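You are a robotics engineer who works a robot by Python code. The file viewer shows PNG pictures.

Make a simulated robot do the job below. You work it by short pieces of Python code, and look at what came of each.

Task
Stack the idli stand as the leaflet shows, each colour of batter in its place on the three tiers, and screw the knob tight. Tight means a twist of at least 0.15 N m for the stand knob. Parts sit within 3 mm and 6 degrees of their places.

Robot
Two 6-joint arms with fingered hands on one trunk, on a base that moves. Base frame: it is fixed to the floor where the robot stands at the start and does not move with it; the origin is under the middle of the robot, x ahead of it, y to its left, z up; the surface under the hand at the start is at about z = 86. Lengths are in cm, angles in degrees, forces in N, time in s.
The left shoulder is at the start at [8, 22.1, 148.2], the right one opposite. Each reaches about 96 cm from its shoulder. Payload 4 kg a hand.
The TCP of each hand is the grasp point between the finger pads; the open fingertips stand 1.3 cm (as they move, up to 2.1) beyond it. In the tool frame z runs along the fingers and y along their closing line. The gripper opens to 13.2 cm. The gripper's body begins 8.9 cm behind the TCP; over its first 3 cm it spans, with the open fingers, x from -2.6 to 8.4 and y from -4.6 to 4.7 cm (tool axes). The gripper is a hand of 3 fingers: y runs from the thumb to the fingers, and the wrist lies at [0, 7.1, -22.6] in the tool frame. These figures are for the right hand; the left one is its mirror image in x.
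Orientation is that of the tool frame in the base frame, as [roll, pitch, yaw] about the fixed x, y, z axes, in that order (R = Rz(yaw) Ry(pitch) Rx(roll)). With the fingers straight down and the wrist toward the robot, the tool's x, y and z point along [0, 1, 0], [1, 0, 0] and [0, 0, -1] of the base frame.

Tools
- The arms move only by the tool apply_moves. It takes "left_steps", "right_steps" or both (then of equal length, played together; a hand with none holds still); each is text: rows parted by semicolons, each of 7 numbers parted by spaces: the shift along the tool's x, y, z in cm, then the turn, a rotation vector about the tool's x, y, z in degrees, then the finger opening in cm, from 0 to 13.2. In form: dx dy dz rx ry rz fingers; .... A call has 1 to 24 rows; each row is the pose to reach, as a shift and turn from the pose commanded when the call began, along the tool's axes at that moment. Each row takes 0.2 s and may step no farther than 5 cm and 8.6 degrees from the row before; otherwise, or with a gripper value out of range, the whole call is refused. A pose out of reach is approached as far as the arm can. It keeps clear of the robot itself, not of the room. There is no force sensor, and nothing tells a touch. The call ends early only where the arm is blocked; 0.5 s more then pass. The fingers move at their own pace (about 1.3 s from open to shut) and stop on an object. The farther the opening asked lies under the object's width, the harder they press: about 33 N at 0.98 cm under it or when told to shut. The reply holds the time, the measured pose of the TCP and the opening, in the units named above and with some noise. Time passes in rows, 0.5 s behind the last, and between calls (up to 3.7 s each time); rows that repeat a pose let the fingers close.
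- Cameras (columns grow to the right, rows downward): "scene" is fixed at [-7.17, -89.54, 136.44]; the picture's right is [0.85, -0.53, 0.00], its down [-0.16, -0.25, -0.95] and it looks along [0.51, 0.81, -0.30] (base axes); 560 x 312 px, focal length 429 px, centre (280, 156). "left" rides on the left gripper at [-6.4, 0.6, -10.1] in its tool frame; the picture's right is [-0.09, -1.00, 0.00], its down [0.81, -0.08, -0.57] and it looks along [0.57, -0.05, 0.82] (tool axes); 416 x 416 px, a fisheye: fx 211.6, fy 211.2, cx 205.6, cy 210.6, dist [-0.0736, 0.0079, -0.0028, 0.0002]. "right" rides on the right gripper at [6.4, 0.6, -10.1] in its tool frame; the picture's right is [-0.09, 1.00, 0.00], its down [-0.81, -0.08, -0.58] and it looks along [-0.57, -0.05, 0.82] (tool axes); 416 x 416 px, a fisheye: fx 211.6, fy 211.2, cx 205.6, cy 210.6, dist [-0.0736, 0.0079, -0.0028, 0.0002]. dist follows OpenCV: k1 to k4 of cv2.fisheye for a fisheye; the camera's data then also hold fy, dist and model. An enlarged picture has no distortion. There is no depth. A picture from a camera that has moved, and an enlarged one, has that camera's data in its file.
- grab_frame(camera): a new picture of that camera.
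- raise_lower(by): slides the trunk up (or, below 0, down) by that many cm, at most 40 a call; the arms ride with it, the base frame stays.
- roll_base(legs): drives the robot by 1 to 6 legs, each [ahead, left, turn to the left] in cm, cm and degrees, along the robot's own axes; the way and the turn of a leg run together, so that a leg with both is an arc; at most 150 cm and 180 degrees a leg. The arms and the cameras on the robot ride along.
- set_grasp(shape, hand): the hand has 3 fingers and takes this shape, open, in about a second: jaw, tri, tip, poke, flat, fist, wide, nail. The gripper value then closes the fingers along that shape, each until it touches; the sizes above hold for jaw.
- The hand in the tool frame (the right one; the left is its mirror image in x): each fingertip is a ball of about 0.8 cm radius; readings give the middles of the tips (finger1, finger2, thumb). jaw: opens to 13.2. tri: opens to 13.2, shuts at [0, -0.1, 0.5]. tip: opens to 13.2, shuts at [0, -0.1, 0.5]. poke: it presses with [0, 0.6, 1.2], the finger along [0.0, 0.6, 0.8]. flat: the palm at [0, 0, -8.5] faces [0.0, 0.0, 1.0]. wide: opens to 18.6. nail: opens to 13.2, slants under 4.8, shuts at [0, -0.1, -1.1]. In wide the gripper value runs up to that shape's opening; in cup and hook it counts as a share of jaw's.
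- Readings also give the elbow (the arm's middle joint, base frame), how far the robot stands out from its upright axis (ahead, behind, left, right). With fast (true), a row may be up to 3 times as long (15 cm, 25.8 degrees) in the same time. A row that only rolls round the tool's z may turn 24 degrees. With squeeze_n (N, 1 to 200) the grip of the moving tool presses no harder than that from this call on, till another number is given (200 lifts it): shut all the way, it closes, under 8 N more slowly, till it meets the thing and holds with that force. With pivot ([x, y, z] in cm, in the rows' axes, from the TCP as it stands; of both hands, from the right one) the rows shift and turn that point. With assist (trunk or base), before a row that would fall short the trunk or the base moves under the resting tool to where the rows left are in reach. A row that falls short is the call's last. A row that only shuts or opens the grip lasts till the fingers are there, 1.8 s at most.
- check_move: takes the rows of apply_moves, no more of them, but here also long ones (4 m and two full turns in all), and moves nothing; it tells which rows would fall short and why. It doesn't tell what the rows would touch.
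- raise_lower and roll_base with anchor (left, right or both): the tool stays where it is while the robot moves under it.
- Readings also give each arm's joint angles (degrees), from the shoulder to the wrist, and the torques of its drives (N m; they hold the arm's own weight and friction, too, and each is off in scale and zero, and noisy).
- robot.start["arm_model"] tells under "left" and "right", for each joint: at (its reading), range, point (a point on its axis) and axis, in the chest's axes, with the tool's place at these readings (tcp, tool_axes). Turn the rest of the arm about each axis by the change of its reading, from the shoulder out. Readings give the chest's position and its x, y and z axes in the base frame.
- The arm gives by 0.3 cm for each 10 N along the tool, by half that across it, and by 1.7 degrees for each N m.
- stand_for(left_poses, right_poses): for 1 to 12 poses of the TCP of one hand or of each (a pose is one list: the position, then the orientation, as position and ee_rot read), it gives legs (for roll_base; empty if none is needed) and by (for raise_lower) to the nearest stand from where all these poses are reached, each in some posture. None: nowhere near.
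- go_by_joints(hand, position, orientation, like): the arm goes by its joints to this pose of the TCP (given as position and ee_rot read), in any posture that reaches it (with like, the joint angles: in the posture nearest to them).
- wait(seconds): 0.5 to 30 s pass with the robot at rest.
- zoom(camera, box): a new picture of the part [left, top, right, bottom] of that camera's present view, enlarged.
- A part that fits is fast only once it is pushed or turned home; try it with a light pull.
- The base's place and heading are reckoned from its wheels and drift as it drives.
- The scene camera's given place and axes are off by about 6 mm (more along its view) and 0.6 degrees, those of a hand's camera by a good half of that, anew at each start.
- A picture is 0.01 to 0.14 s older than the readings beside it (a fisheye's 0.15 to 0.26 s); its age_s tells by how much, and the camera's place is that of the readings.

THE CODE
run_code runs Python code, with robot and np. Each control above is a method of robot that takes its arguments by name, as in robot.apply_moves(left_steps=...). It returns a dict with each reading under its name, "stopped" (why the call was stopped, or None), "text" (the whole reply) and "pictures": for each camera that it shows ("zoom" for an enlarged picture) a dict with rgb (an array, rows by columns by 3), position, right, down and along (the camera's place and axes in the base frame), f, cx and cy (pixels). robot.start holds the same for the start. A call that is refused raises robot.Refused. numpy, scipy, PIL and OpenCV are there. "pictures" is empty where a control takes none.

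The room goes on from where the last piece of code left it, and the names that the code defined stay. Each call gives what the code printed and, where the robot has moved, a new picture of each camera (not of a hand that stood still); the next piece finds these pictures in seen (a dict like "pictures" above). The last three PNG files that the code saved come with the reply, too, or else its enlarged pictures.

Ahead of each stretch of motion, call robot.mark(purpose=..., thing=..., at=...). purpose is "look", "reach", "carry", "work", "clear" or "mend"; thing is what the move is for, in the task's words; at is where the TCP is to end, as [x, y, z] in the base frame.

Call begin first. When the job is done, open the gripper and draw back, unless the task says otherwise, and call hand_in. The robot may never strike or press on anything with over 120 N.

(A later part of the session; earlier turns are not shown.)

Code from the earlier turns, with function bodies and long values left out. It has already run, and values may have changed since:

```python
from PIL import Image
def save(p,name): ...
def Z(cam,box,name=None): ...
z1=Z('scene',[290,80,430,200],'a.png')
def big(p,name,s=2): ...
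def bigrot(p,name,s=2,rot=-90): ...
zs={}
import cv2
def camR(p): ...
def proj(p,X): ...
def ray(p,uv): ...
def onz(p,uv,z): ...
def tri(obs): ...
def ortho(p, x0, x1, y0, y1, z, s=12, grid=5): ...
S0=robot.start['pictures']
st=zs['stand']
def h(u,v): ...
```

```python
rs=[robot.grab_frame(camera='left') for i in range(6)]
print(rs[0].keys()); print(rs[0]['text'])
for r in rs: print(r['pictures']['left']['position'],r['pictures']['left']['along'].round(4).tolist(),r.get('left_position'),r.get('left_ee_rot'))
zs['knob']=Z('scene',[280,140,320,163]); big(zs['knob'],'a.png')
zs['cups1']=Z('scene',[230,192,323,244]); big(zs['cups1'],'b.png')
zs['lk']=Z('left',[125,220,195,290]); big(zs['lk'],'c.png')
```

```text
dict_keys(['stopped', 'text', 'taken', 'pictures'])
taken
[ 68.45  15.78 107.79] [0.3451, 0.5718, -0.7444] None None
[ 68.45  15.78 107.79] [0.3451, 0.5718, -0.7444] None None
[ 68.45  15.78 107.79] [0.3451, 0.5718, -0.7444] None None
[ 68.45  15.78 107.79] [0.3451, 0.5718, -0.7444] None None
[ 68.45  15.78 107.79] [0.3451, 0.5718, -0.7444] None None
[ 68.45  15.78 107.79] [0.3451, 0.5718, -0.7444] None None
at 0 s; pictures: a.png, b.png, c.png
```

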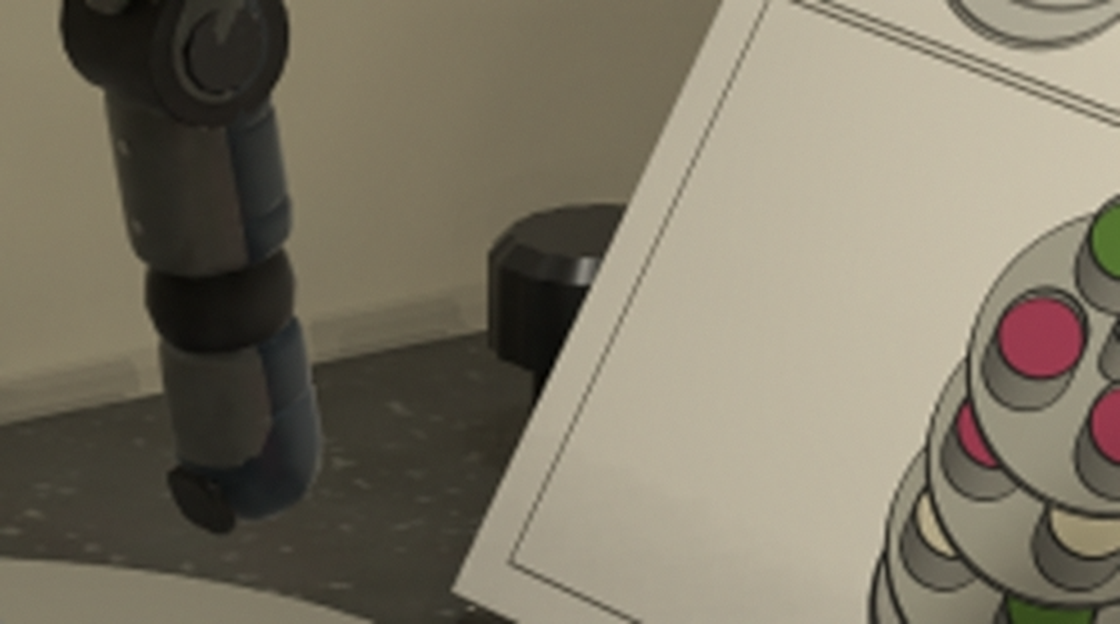

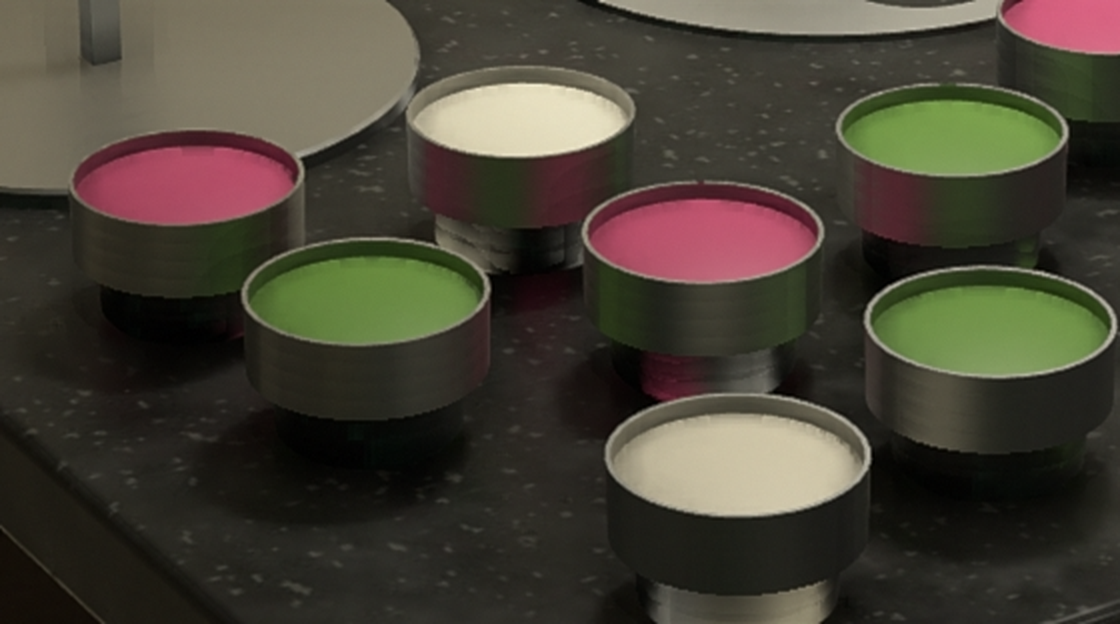

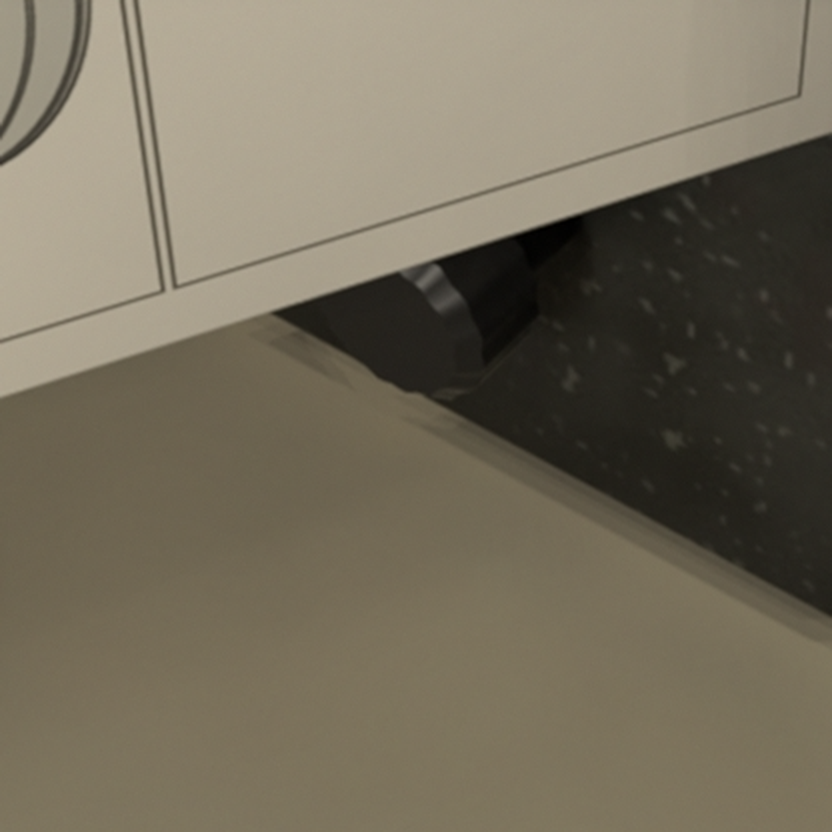

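```python
lib=r'''
import numpy as np, cv2
from scipy.ndimage import map_coordinates, gaussian_filter1d
from scipy.optimize import least_squares
from scipy.spatial.transform import Rotation as Rot
PAR={}; PRI={}
def par(n,v,s=None):
    PAR[n]=float(v)
    if s is not None: PRI[n]=(float(v),s)
    elif n in PRI: del PRI[n]
for c,sp,sr in (('scene',0.7,0.6),('left',0.3,0.35),('right',0.3,0.35)):
    for i in range(3): par(f'{c}_p{i}',0,sp); par(f'{c}_r{i}',0,sr)
SH={}
def tag(p,cam):
    p=dict(p); p['cam']=cam
    if cam=='scene': p['shot']=None
    else:
        key=(cam,tuple(np.round(p['position'],2)),tuple(np.round(p['along'],4)))
        if key not in SH:
            SH[key]='s%d'%len(SH)
            for i in range(3): par(f'{SH[key]}_p{i}',0,0.04); par(f'{SH[key]}_r{i}',0,0.1)
        p['shot']=SH[key]
    p['R0']=camR(p)
    return p
def cor(p,P=None):
    P=PAR if P is None else P
    c=p['cam']; R=p['R0']
    dp=np.array([P[f'{c}_p{i}'] for i in range(3)]); dr=np.array([P[f'{c}_r{i}'] for i in range(3)])
    if p['shot']:
        s=p['shot']; dp=dp+np.array([P[f'{s}_p{i}'] for i in range(3)]); dr=dr+np.array([P[f'{s}_r{i}'] for i in range(3)])
    R2=R@cv2.Rodrigues(np.radians(dr))[0]
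    q=dict(p); q['position']=p['position']+R@dp; q['right'],q['down'],q['along']=R2.T
    return q
def ev(e,P):
    if callable(e): return e(P)
    if isinstance(e,str): return P[e]
    return e
def circle(x,y,z,r):
    def f(P,t):
        R=ev(r,P); return np.stack([ev(x,P)+R*np.cos(t),ev(y,P)+R*np.sin(t),ev(z,P)+0*t],-1)
    return f
def edges(p,f,t,w=4,thr=4,sign=0,sm=0.8,mode='grad'):
    q=cor(p); t=np.asarray(t,float)
    uv=proj(q,f(PAR,t)); d=proj(q,f(PAR,t+1e-3))-uv; d/=np.linalg.norm(d,axis=1,keepdims=True)
    n=np.stack([d[:,1],-d[:,0]],1)
    cen=uv.mean(0)
    if f.__dict__.get('closed',True):
        c0=proj(q,f(PAR,np.linspace(0,2*np.pi,24,endpoint=False))).mean(0)
        if np.median(((uv-c0)*n).sum(1))<0: n=-n
    H,W=p['rgb'].shape[:2]
    front=((f(PAR,t)-q['position'])@q['along'])>0.5
    ok=(uv[:,0]>w+2)&(uv[:,0]<W-w-3)&(uv[:,1]>w+2)&(uv[:,1]<H-w-3)&front
    if ok.sum()==0: return None
    t,uv,n,d=t[ok],uv[ok],n[ok],d[ok]
    s=np.arange(-w-1.5,w+1.51,0.25)
    prof=0
    for o in (-1,0,1):
        pts=uv[:,None]+s[None,:,None]*n[:,None]+o*d[:,None]
        prof=prof+np.stack([map_coordinates(p['rgb'][...,c].astype(float),[pts[...,1],pts[...,0]],order=1,mode='nearest') for c in range(3)],-1)/3
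    g=gaussian_filter1d(prof,sm*4,axis=1,order=1)*4
    if mode=='ridge': m=-gaussian_filter1d(prof,sm*4,axis=1,order=2).mean(-1)*16*(sign or 1)
    elif sign: m=g.mean(-1)*sign
    else: m=np.linalg.norm(g,axis=-1)/1.73
    mm=m[:,6:-6]; i=mm.argmax(1); good=(i>0)&(i<mm.shape[1]-1)&(mm.max(1)>thr); i=i+6
    k=np.arange(len(i)); a,b,c=m[k,i-1],m[k,i],m[k,i+1]
    off=s[i]+0.25*0.5*(a-c)/np.where(np.abs(a-2*b+c)>1e-9,a-2*b+c,1e-9)
    if good.sum()<3: return None
    return dict(p=p,f=f,t=t[good],uv=(uv+off[:,None]*n)[good],n=n[good],sig=0.5)
def ptobs(p,f,uv,sig=0.5):
    return dict(p=p,f=lambda P,t:np.array([f(P),f(P)]),t=None,uv=np.array([uv,uv],float),n=np.eye(2),sig=sig)
class Spy(dict):
    def __init__(s,d): super().__init__(d); s.used=set()
    def __getitem__(s,k): s.used.add(k); return super().__getitem__(k)
def resid(o,P):
    if 'raw' in o: return np.atleast_1d(o['raw'](P))/o['sig']
    return ((proj(cor(o['p'],P),o['f'](P,o['t']))-o['uv'])*o['n']).sum(1)/o['sig']
def solve(obs,fix=(),only=None,its=6,verbose=True):
    obs=[o for o in obs if o is not None]
    deps=[]
    for o in obs:
        s=Spy(PAR); resid(o,s); deps.append(s.used)
    names=sorted(set().union(*deps))
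    names=[n for n in names if not any(n.startswith(f) for f in fix) and (only is None or any(n.startswith(f) for f in only))]
    ix={n:i for i,n in enumerate(names)}
    for it in range(its):
        A=np.zeros((len(names),)*2); b=np.zeros(len(names)); allr=[]
        for o,dp in zip(obs,deps):
            r=resid(o,PAR); ns=[n for n in dp if n in ix]; allr.append(r*o['sig'])
            if not ns: continue
            J=np.zeros((len(r),len(ns)))
            for j,n in enumerate(ns):
                v=PAR[n]; PAR[n]=v+1e-4; J[:,j]=(resid(o,PAR)-r)/1e-4; PAR[n]=v
            sc=max(1.0,1.5*np.median(np.abs(r)))
            w=1/(1+(r/sc/1.5)**2)*min(1,12/len(r))
            I=[ix[n] for n in ns]; A[np.ix_(I,I)]+=J.T@(J*w[:,None]); b[I]-=J.T@(r*w)
        for n,i in ix.items():
            if n in PRI: m,s=PRI[n]; A[i,i]+=1/s**2; b[i]+=(m-PAR[n])/s**2
            else: A[i,i]+=1e-3
        dx=np.linalg.solve(A,b)
        for n,i in ix.items(): PAR[n]+=dx[i]
        if np.abs(dx).max()<1e-3: break
    sd=np.sqrt(np.diag(np.linalg.inv(A)))
    if verbose: print('median |res| px',round(float(np.median(np.abs(np.concatenate(allr)))),2),'n',sum(map(len,allr)))
    return {n:sd[i] for n,i in ix.items()}
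def show(p,curves=(),obs=(),s=2,pts=()):
    im=cv2.resize(p['rgb'],None,fx=s,fy=s,interpolation=cv2.INTER_CUBIC); q=cor(p)
    for f in curves:
        t=np.linspace(0,2*np.pi,60) if f.__dict__.get('closed',True) else np.linspace(0,1,12)
        X=f(PAR,t); fr=((X-q['position'])@q['along'])>0.5
        for u in (proj(q,X[fr])+0.5)*s-0.5:
            if np.abs(u).max()<5000: cv2.circle(im,(int(round(u[0])),int(round(u[1]))),1,(0,255,255),-1)
    for o in obs:
        if o is not None and o.get('p') is p:
            for u in (o['uv']+0.5)*s-0.5: cv2.circle(im,(int(round(u[0])),int(round(u[1]))),1,(255,0,0),-1)
    for X in pts:
        u=(proj(q,np.array(X))+0.5)*s-0.5; cv2.drawMarker(im,(int(round(u[0])),int(round(u[1]))),(255,255,0),cv2.MARKER_CROSS,10,1)
    return im
def pp(sd,*pre):
    print('  '.join(f'{n}={PAR[n]:.2f}({sd[n]:.2f})' for n in sd if any(n.startswith(x) for x in pre)))
'''
exec(lib)
def ZT(cam,box,n=1):
    ps=[robot.zoom(camera=cam,box=[float(b) for b in box])['pictures']['zoom'] for i in range(n)]
    p=dict(ps[0]); p['rgb']=np.mean([q['rgb'] for q in ps],0).round().astype(np.uint8)
    return tag(p,cam)
def sv(im,name): Image.fromarray(im).save(name)
sc={k:ZT('scene',b,2) for k,b in dict(a=[175,140,268,192],b=[240,150,333,202],c=[195,165,288,217],d=[230,192,323,244],e=[295,180,388,232],f=[345,170,438,222]).items()}
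L0=tag(S0['left'],'left'); R0=tag(S0['right'],'right')
l1,l2,l3=[tag(zs[k],'left') for k in('l1','l2','l3')]
r1=ZT('right',[110,0,290,180]); r2=ZT('right',[10,35,150,200]); r3=ZT('right',[295,70,400,175])
# initial values
par('zp',85.6); par('Rp',9.0); par('rh',2.2); par('dh',5.4); par('Hh',2.0); par('rhub',1.25)
for n,x,y,a in (('A',67.3,17.5,-5),('B',69.9,36.2,-26),('C',51.6,38.2,45)):
    par(n+'x',x); par(n+'y',y); par(n+'a',a)
def plate_curves(n):
    cs=[circle(n+'x',n+'y','zp','Rp')]
    for k in range(4):
        cs.append(circle(lambda P,k=k:P[n+'x']+P['dh']*np.cos(np.radians(P[n+'a']+90*k)),lambda P,k=k:P[n+'y']+P['dh']*np.sin(np.radians(P[n+'a']+90*k)),'zp','rh'))
    return cs
cups=dict(p1=(41.2,5.0),p2=(49.6,-3.5),p3=(64.3,1.4),p4=(64.8,-11.5),g1=(41.8,-2.0),g2=(57.2,-2.1),g3=(52.2,-10.3),g4=(81.7,-9.5),c1=(49.1,4.2),c2=(44.4,-12.3),c3=(72.2,-3.9),c4=(89.2,-10.6))
par('zc',89.2); par('rc',2.55)
for n,(x,y) in cups.items(): par(n+'x',x); par(n+'y',y)
sv(show(sc['d']),'a.png'); sv(show(sc['e']),'b.png'); sv(show(sc['f']),'c.png')
```

```text
at 0 s; pictures: a.png, b.png, c.png
```

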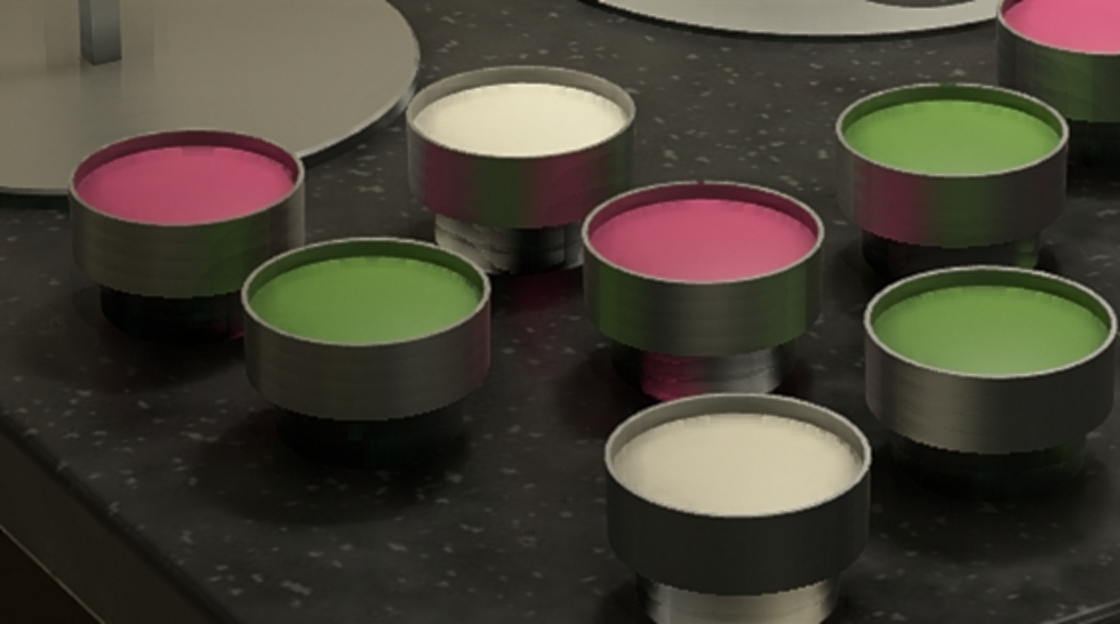

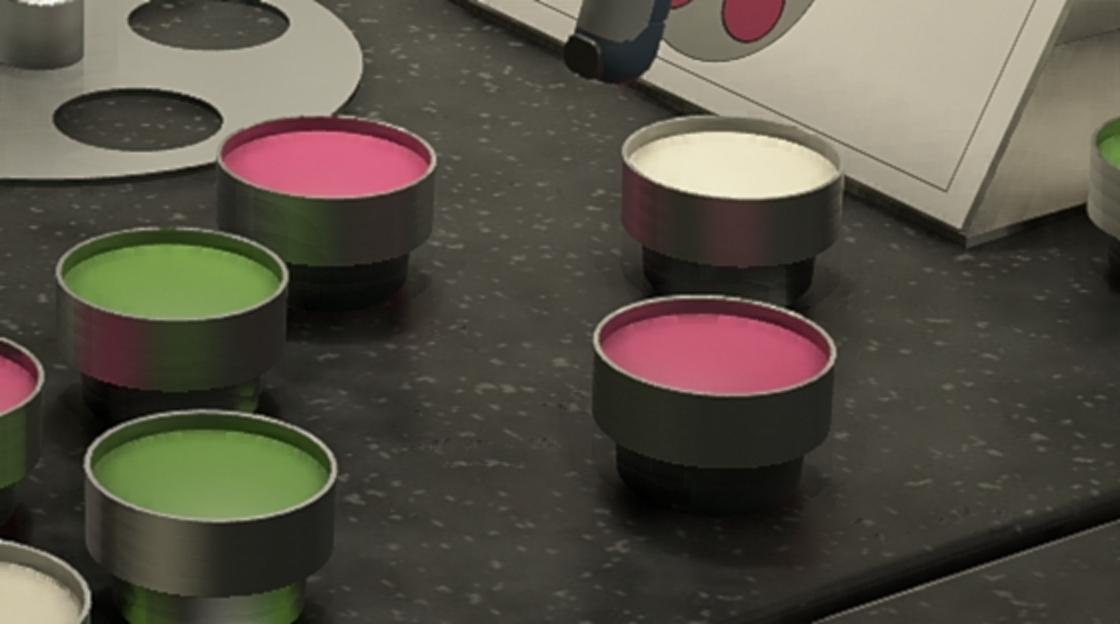

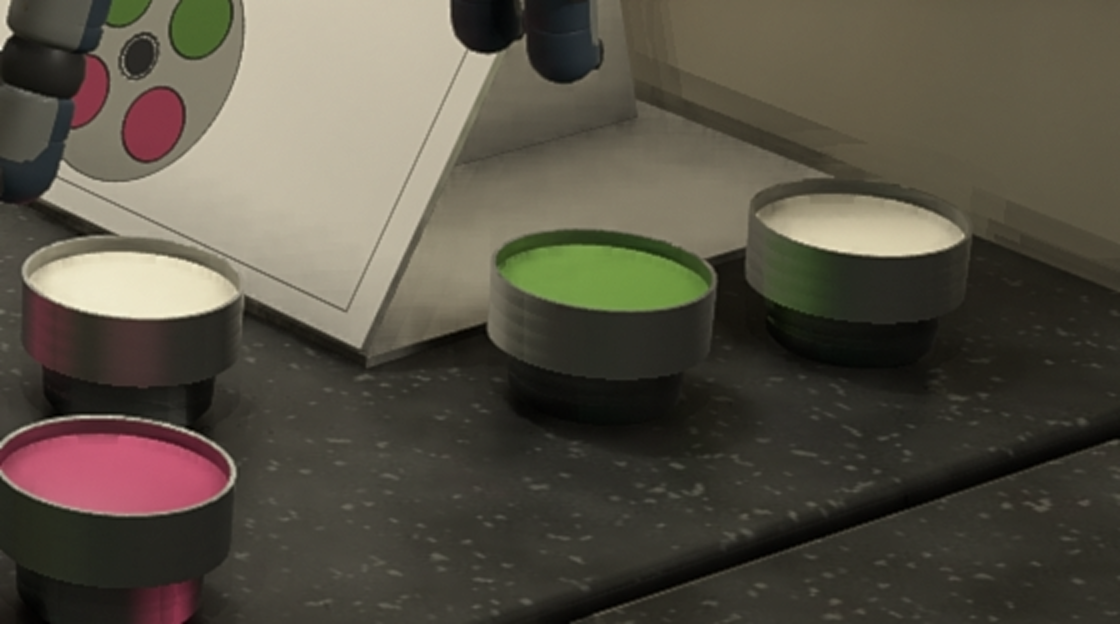

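```python
P3=lambda x,y,z:(lambda P:np.array([ev(x,P),ev(y,P),ev(z,P)]))
obs=[]
scp=dict(p1=('d',187,177),g1=('d',366,292),c1=('d',521,112),p2=('d',702,232),g2=('d',952,130),g3=('d',990,322),c2=('d',738,455),p3=('e',326,157),c3=('e',733,157),p4=('e',715,346),g4=('f',603,270),c4=('f',859,217))
for n,(k,u,v) in scp.items(): obs.append(ptobs(sc[k],P3(n+'x',n+'y','zc'),h(u,v),1))
for n in 'g2 g3 p2 c2 p3 p4 c3 g4 c4'.split(): obs.append(ptobs(R0,P3(n+'x',n+'y','zc'),proj(R0,[*cups[n],89.5]),1))
stT=tag(st,'scene'); slT=tag(zs['sleeves'],'scene')
zh=lambda P:P['zp']+P['Hh']
for n,a,p,b in (('A',(988,348),l1,(261,645)),('B',(783,205),l2,(312,446)),('C',(352,272),l3,(355,212))):
    obs+= [ptobs(stT,P3(n+'x',n+'y',zh),h(*a),1),ptobs(p,P3(n+'x',n+'y',zh),h(*b),1)]
par('zs',88.3)
for n,a,b,xy in (('S1',(200,205),(547,427),(39.6,45.7)),('S2',(296,263),(623,409),(40,41.6)),('S3',(415,372),(826,387),(39.6,35))):
    par(n+'x',xy[0]); par(n+'y',xy[1])
    obs+= [ptobs(slT,P3(n+'x',n+'y','zs'),h(*a),1),ptobs(l3,P3(n+'x',n+'y','zs'),h(*b),1)]
def hole(n,k): return lambda P:np.array([P[n+'x']+P['dh']*np.cos(np.radians(P[n+'a']+90*k)),P[n+'y']+P['dh']*np.sin(np.radians(P[n+'a']+90*k)),P['zp']])
for n,k,uv in (('A',1,(925,351)),('A',2,(860,422)),('A',3,(1064,445)),('B',0,(913,243)),('B',1,(771,208)),('B',2,(654,255)),('B',3,(798,292)),('C',1,(225,309)),('C',2,(305,367)),('C',3,(485,329))):
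    obs.append(ptobs(stT,hole(n,k),h(*uv),1))
for n,k,xy in (('A',0,(72.6,17.0)),('A',1,(67.8,22.8)),('A',2,(62,18.2)),('A',3,(66.7,12.3)),('B',0,(74.6,33.3)),('B',1,(72.2,40.5)),('B',2,(65.1,38)),('B',3,(67.5,30.9)),('C',2,(47.9,34.4))):
    obs.append(ptobs(L0,hole(n,k),proj(L0,[*xy,86.3]),1))
sd=solve(obs,its=10); pp(sd,'')
```

```text
median |res| px 0.16 n 104
Aa=-6.13(0.49)  Ax=67.16(0.27)  Ay=17.52(0.30)  Ba=-25.90(0.53)  Bx=69.62(0.30)  By=35.74(0.39)  Ca=44.21(0.78)  Cx=51.45(0.29)  Cy=38.00(0.39)  Hh=1.91(0.05)  S1x=39.54(0.33)  S1y=45.59(0.44)  S2x=39.84(0.32)  S2y=41.51(0.41)  S3x=39.51(0.31)  S3y=34.96(0.38)  c1x=49.54(0.26)  c1y=4.33(0.34)  c2x=44.21(0.26)  c2y=-12.55(0.30)  c3x=72.53(0.29)  c3y=-3.88(0.30)  c4x=90.06(0.38)  c4y=-10.85(0.30)  dh=5.31(0.04)  g1x=41.77(0.26)  g1y=-1.99(0.33)  g2x=57.18(0.25)  g2y=-2.04(0.30)  g3x=51.99(0.26)  g3y=-10.48(0.29)  g4x=82.28(0.34)  g4y=-9.74(0.29)  left_p0=0.20(0.24)  left_p1=-0.03(0.25)  left_p2=0.13(0.28)  left_r0=0.04(0.25)  left_r1=0.08(0.29)  left_r2=-0.27(0.22)  p1x=41.39(0.27)  p1y=5.38(0.36)  p2x=49.39(0.25)  p2y=-3.45(0.31)  p3x=64.41(0.26)  p3y=1.56(0.31)  p4x=64.89(0.27)  p4y=-11.76(0.28)  right_p0=0.16(0.25)  right_p1=0.15(0.27)  right_p2=-0.08(0.23)  right_r0=-0.02(0.33)  right_r1=0.10(0.26)  right_r2=0.16(0.25)  s0_p0=0.00(0.04)  s0_p1=-0.00(0.04)  s0_p2=0.00(0.04)  s0_r0=0.00(0.10)  s0_r1=0.01(0.10)  s0_r2=-0.02(0.10)  s1_p0=0.00(0.04)  s1_p1=0.00(0.04)  s1_p2=-0.00(0.04)  s1_r0=-0.00(0.10)  s1_r1=0.01(0.10)  s1_r2=0.01(0.10)  scene_p0=-0.28(0.50)  scene_p1=-0.36(0.39)  scene_p2=0.08(0.68)  scene_r0=0.03(0.14)  scene_r1=0.00(0.22)  scene_r2=0.52(0.12)  zc=89.14(0.28)  zp=86.03(0.27)  zs=88.54(0.27)
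at 0 s; pictures: none, as the robot has not moved
```

```python
T=np.linspace(0,2*np.pi,48,endpoint=False)
def get_edges0(w=3):
    o=[]
    for p in (sc['a'],sc['b'],sc['c'],sc['e'],l1,l2,L0):
        for n in 'ABC':
            if p is l1 and n!='A': continue
            if p is l2 and n!='B': continue
            if p is L0 and n!='C': continue
            cs=plate_curves(n)
            o.append(edges(p,cs[0],T,w=w,sign=-1))
            for c in cs[1:]: o.append(edges(p,c,T[::2],w=w,sign=1))
    for n,(k,u,v) in scp.items():
        o.append(edges(sc[k],circle(n+'x',n+'y','zc','rcm'),T,w=2,mode='ridge',thr=2,sm=0.7))
    for p,ns in ((r1,['p3','c3','p4']),(r2,['g2','g3','p2','c2']),(r3,['g4','c4'])):
        for n in ns: o.append(edges(p,circle(n+'x',n+'y','zc','rcm'),T,w=2,mode='ridge',thr=2,sm=0.7))
    o.append(edges(sc['c'],circle('Rx','Ry','zb','Rb'),T,w=w+2,sign=-1))
    o.append(edges(l1,circle('Rx','Ry','zb','Rb'),T,w=w+2,sign=-1))
    return o
par('rcm',2.55); par('Rp',8.75); par('rh',2.2)
X=onz(cor(stT),h(455,505),86.2); print(X); par('Rx',X[0]); par('Ry',X[1]); par('zb',86.2,0.3); par('Rb',8.0)
pobs=obs
for o in pobs: o['sig']=2
for w in (4,3,2):
    eo=get_edges0(w); sd=solve(pobs+eo)
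pp(sd,'')
cv=sum([plate_curves(n) for n in 'ABC'],[])+[circle('Rx','Ry','zb','Rb')]
sv(show(sc['c'],cv,eo),'a.png'); sv(show(r1,[],eo),'b.png'); sv(show(sc['a'],cv,eo),'c.png')
```

```text
[46.07 18.98 86.2 ]
median |res| px 0.12 n 2141
median |res| px 0.12 n 2266
median |res| px 0.13 n 2270
Aa=-5.82(0.20)  Ax=67.14(0.25)  Ay=17.63(0.27)  Ba=-25.85(0.20)  Bx=69.59(0.27)  By=35.81(0.33)  Ca=44.26(0.21)  Cx=51.41(0.28)  Cy=38.07(0.33)  Hh=1.91(0.07)  Rb=8.00(0.04)  Rp=8.72(0.05)  Rx=45.94(0.26)  Ry=18.76(0.28)  S1x=39.47(0.32)  S1y=45.63(0.39)  S2x=39.78(0.31)  S2y=41.55(0.37)  S3x=39.46(0.30)  S3y=35.00(0.34)  c1x=49.50(0.23)  c1y=4.32(0.30)  c2x=44.17(0.24)  c2y=-12.61(0.27)  c3x=72.51(0.27)  c3y=-3.86(0.27)  c4x=90.04(0.34)  c4y=-10.84(0.27)  dh=5.30(0.03)  g1x=41.72(0.24)  g1y=-2.02(0.29)  g2x=57.16(0.23)  g2y=-2.03(0.27)  g3x=51.94(0.23)  g3y=-10.55(0.26)  g4x=82.24(0.30)  g4y=-9.78(0.26)  left_p0=0.17(0.23)  left_p1=-0.08(0.23)  left_p2=0.16(0.24)  left_r0=-0.16(0.13)  left_r1=0.16(0.14)  left_r2=-0.12(0.17)  p1x=41.33(0.24)  p1y=5.36(0.31)  p2x=49.36(0.23)  p2y=-3.50(0.28)  p3x=64.38(0.25)  p3y=1.57(0.28)  p4x=64.80(0.25)  p4y=-11.83(0.25)  rcm=2.58(0.02)  rh=2.22(0.01)  right_p0=0.08(0.24)  right_p1=0.08(0.26)  right_p2=-0.04(0.19)  right_r0=-0.22(0.14)  right_r1=0.09(0.15)  right_r2=0.24(0.18)  s0_p0=0.00(0.04)  s0_p1=-0.00(0.04)  s0_p2=0.00(0.04)  s0_r0=-0.01(0.10)  s0_r1=0.01(0.10)  s0_r2=-0.01(0.10)  s1_p0=0.00(0.04)  s1_p1=0.00(0.04)  s1_p2=-0.00(0.04)  s1_r0=-0.02(0.10)  s1_r1=0.01(0.10)  s1_r2=0.02(0.10)  scene_p0=-0.18(0.43)  scene_p1=-0.49(0.18)  scene_p2=-0.05(0.66)  scene_r0=0.01(0.02)  scene_r1=-0.05(0.19)  scene_r2=0.53(0.06)  zb=86.27(0.19)  zc=89.29(0.23)  zp=86.08(0.19)  zs=88.63(0.19)
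at 0 s; pictures: a.png, b.png, c.png
```

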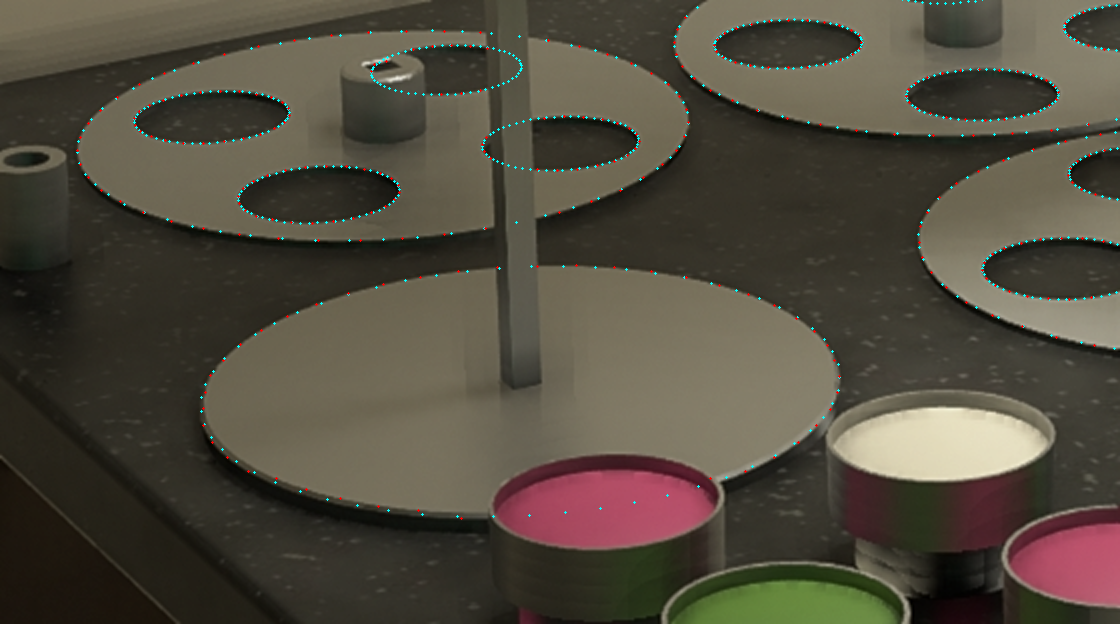

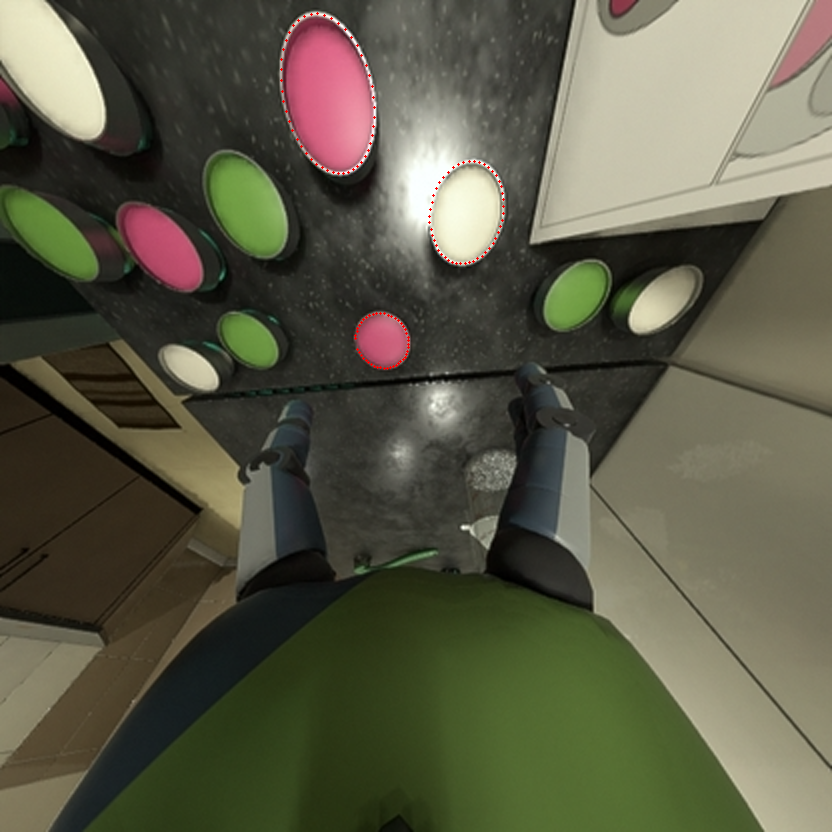

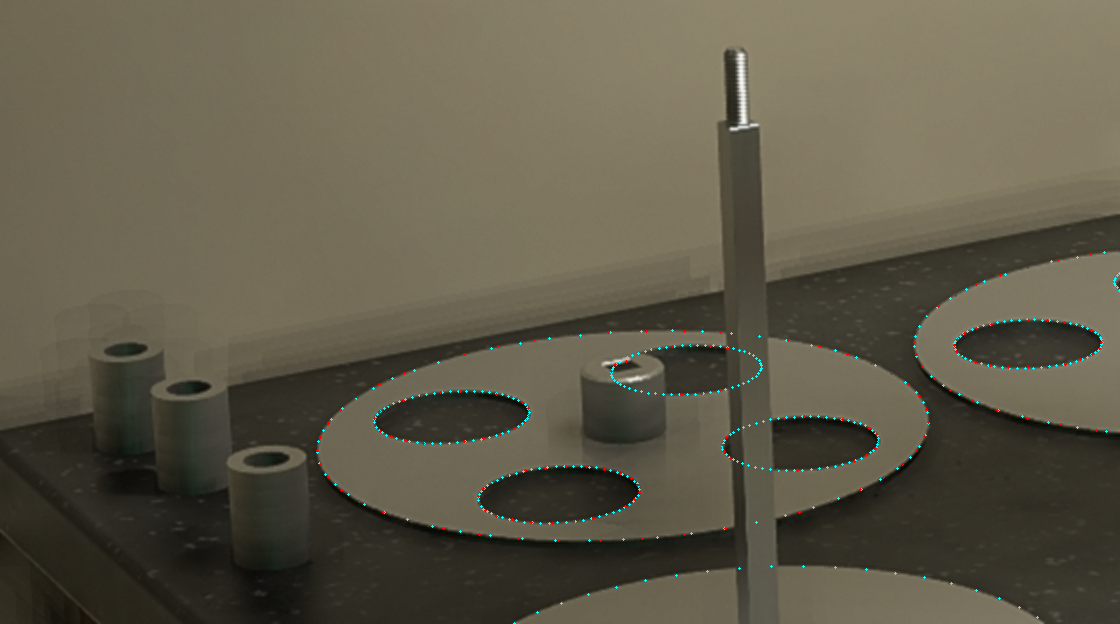

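```python
def onaxis(p,uv,xy,front=0):
    q=cor(p); d=ray(q,np.array(uv,float)); o=q['position']
    dh=d[:2]/np.linalg.norm(d[:2]); t=((np.array(xy)-o[:2])@dh-front)/np.linalg.norm(d[:2]); X=o+t*d
    return round(float(np.cross(np.append(dh,0),np.append(X[:2]-xy,0))[2]),3),round(float(X[2]),2), round(float(np.cross(np.append(dh,0),np.append(o[:2]-xy,0))[2]),3)
Rxy=np.array([PAR['Rx'],PAR['Ry']])
rodT=tag(zs['rod'],'scene')
print('top',onaxis(rodT,h(489,73),Rxy),'stud L,R',onaxis(rodT,h(473,130),Rxy),onaxis(rodT,h(509,130),Rxy))
print('shoulder',onaxis(rodT,h(493,191),Rxy),'L',onaxis(rodT,h(462,200),Rxy),'corner',onaxis(rodT,h(481,202),Rxy),'R',onaxis(rodT,h(526,200),Rxy))
print('foot L,c,R',[onaxis(sc['d'],h(u,50),Rxy) for u in (81,93,121)])
S3=np.array([PAR['S3x'],PAR['S3y']])
print('sleeve',[onaxis(slT,h(u,373),S3) for u in (355,378,449,475)],'bottom',onaxis(slT,h(424,542),S3,1.1))
for n,uv in (('S1',(206,365)),('S2',(303,425))): print(n,onaxis(slT,h(*uv),[PAR[n+'x'],PAR[n+'y']],1.1))
C=np.array([PAR['Cx'],PAR['Cy']])
print('hub',[onaxis(slT,h(u,270),C) for u in (896,1024)],'bottom',onaxis(slT,h(963,346),C,1.2),'top',onaxis(slT,h(958,230),C))
print('plate edge',onaxis(slT,h(955,496),C,8.72),onaxis(slT,h(955,504),C,8.72))
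c=np.array([PAR['p4x'],PAR['p4y']])
print('cup outer',[onaxis(sc['e'],h(u,380),c) for u in (594,834)],'foot',[onaxis(sc['e'],h(u,465),c) for u in (616,803)],'shoulder',onaxis(sc['e'],h(712,467),c,2.65),'bottom',onaxis(sc['e'],h(710,513),c,1.9))
print('base edge',onaxis(sc['c'],h(490,519),Rxy,8),onaxis(sc['c'],h(490,529),Rxy,8))
zt=85.85
print('left wall',onz(cor(slT),np.array([h(0,327),h(1120,115)]),zt),onz(cor(stT),h(980,109),zt))
print('front edge',onz(cor(slT),np.array([h(10,340),h(305,620)]),zt))
print('back wall',onz(cor(sc['f']),np.array([h(985,243),h(1120,293)]),zt))
lk=tag(zs['lk'],'left'); kn=tag(zs['knob'],'scene')
print('knob top',tri([(cor(kn),h(590,232)),(cor(lk),h(395,335))]))
print('leaf corner BL',onz(cor(kn),h(455,593),zt+0.3),'BR',onz(cor(sc['f']),h(365,350),zt+0.3))
z1T=tag(z1,'scene')
for uv,y in (((200,22),36.8),((432,68),-5.8)):
    q=cor(z1T); d=ray(q,np.array(uv,float)); print('leaf top',q['position']+d*(y-q['position'][1])/d[1])
sv(show(ZT('scene',[0,0,280,156]),s=2),'a.png'); sv(show(ZT('scene',[280,0,560,156]),s=2),'b.png'); sv(show(ZT('scene',[0,156,280,312]),s=2),'c.png')
```

```text
top (-0.01, 102.91, -0.01) stud L,R (0.279, 101.98, 0.279) (-0.288, 101.96, -0.288)
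shoulder (0.004, 100.96, 0.004) L (0.5, 100.83, 0.5) corner (0.201, 100.79, 0.201) R (-0.512, 100.79, -0.512)
foot L,c,R [(0.507, 86.57, 0.507), (0.207, 86.55, 0.207), (-0.494, 86.51, -0.494)]
sleeve [(1.033, 88.67, 1.033), (0.637, 88.64, 0.637), (-0.587, 88.53, -0.587), (-1.036, 88.49, -1.036)] bottom (0.054, 85.81, 0.054)
S1 (0.117, 85.84, 0.117)
S2 (0.091, 85.87, 0.091)
hub [(1.158, 87.27, 1.158), (-1.222, 87.13, -1.222)] bottom (-0.017, 86.12, -0.017) top (-0.03, 87.99, -0.03)
plate edge (0.272, 86.05, 0.272) (0.28, 85.89, 0.28)
cup outer [(2.58, 88.25, 2.58), (-2.639, 88.65, -2.639)] foot [(2.021, 86.21, 2.021), (-2.068, 86.53, -2.068)] shoulder (-0.087, 87.57, -0.087) bottom (-0.091, 86.11, -0.091)
base edge (0.94, 86.22, 0.94) (0.951, 85.96, 0.951)
left wall [[36.48 48.78 85.85]
 [59.84 48.2  85.85]] [87.68 47.99 85.85]
front edge [[36.39 47.98 85.85]
 [35.9  31.63 85.85]]
back wall [[ 98.19  -8.38  85.85]
 [ 98.31 -12.52  85.85]]
knob top (array([85.34, 41.87, 89.29]), [0.01, 0.01])
leaf corner BL [79.75 37.13 86.15] BR [79.25 -5.07 86.15]
leaf top [ 94.53  36.8  112.52]
leaf top [ 93.87  -5.8  112.58]
at 0 s; pictures: a.png, b.png, c.png
```

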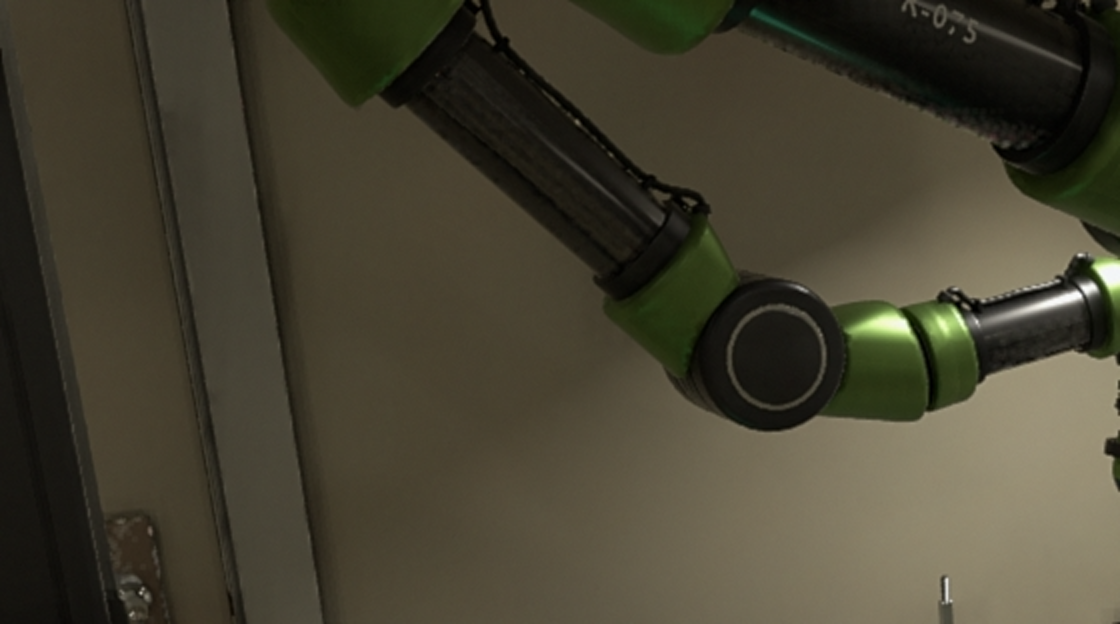

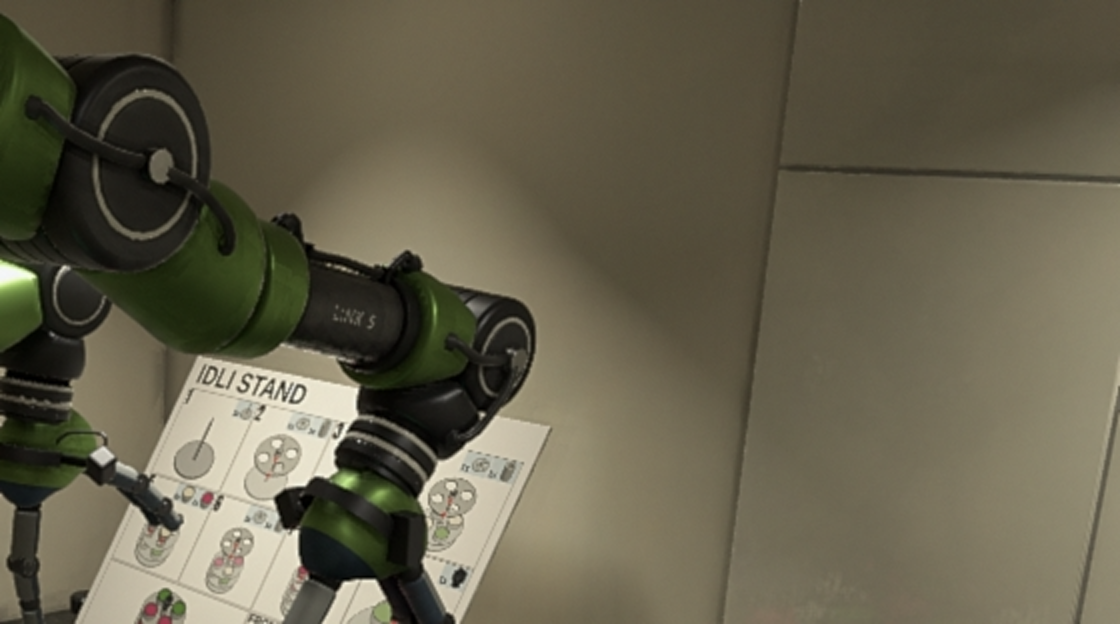

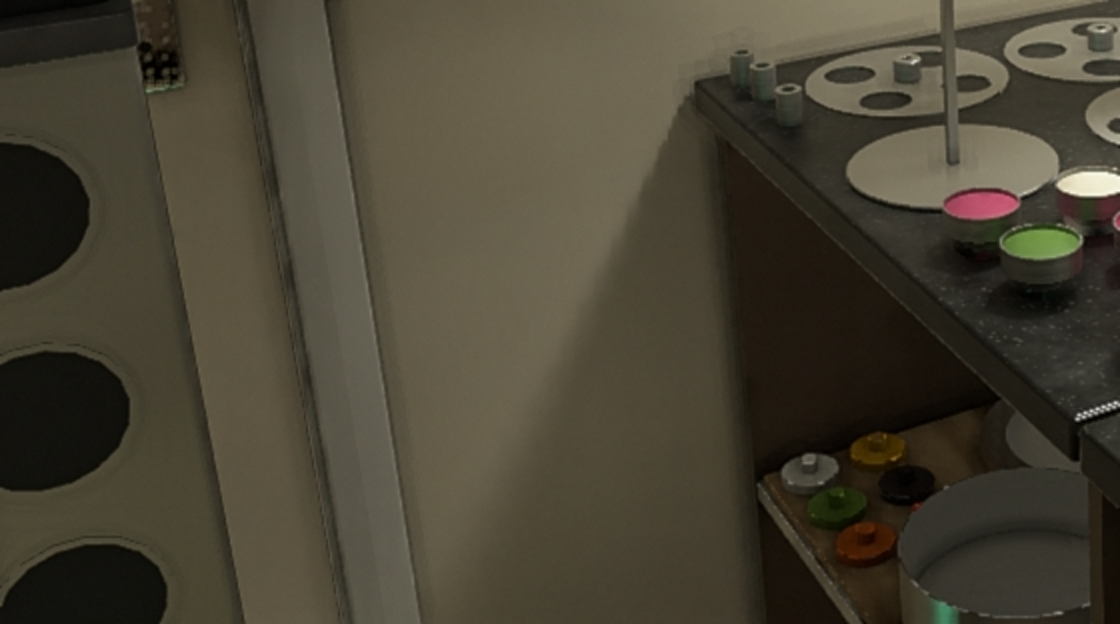

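```python
def Rof(rpy): return Rot.from_euler('xyz',rpy,degrees=True).as_matrix()
def pose(r,hand): return np.array(r[hand+'_position'],float),Rof(r[hand+'_ee_rot'])
def drawbox(im,p,pos,R,lo,hi,s=2,col=(255,255,0)):
    import itertools
    cs=np.array(list(itertools.product(*zip(lo,hi)))); uv=(proj(cor(p),pos+cs@R.T)+.5)*s-.5
    for i in range(8):
        for j in range(i):
            if (cs[i]!=cs[j]).sum()==1: cv2.line(im,tuple(uv[i].round().astype(int)),tuple(uv[j].round().astype(int)),col,1)
for hand,box,nm in (('right',[310,70,450,190],'a.png'),('left',[250,60,350,165],'b.png')):
    p=ZT('scene',box); pos,R=pose(robot.start,hand)
    p['rgb']=np.clip(255*(p['rgb']/255.)**0.6,0,255).astype(np.uint8)
    im=show(p,s=3,pts=[pos+R@np.array(t) for t in robot.start[hand+'_fingertips']]+[pos+R@np.array([6.4 if hand=='right' else -6.4,.6,-10.1]),pos+R@np.array([0,7.1,-22.6])])
    drawbox(im,p,pos,R,[-2.8,-4.6,-13.8],[2.8,4.6,-8.9],3); sv(im[:,300:1400],nm)
```

```text
at 0 s; pictures: a.png, b.png
```

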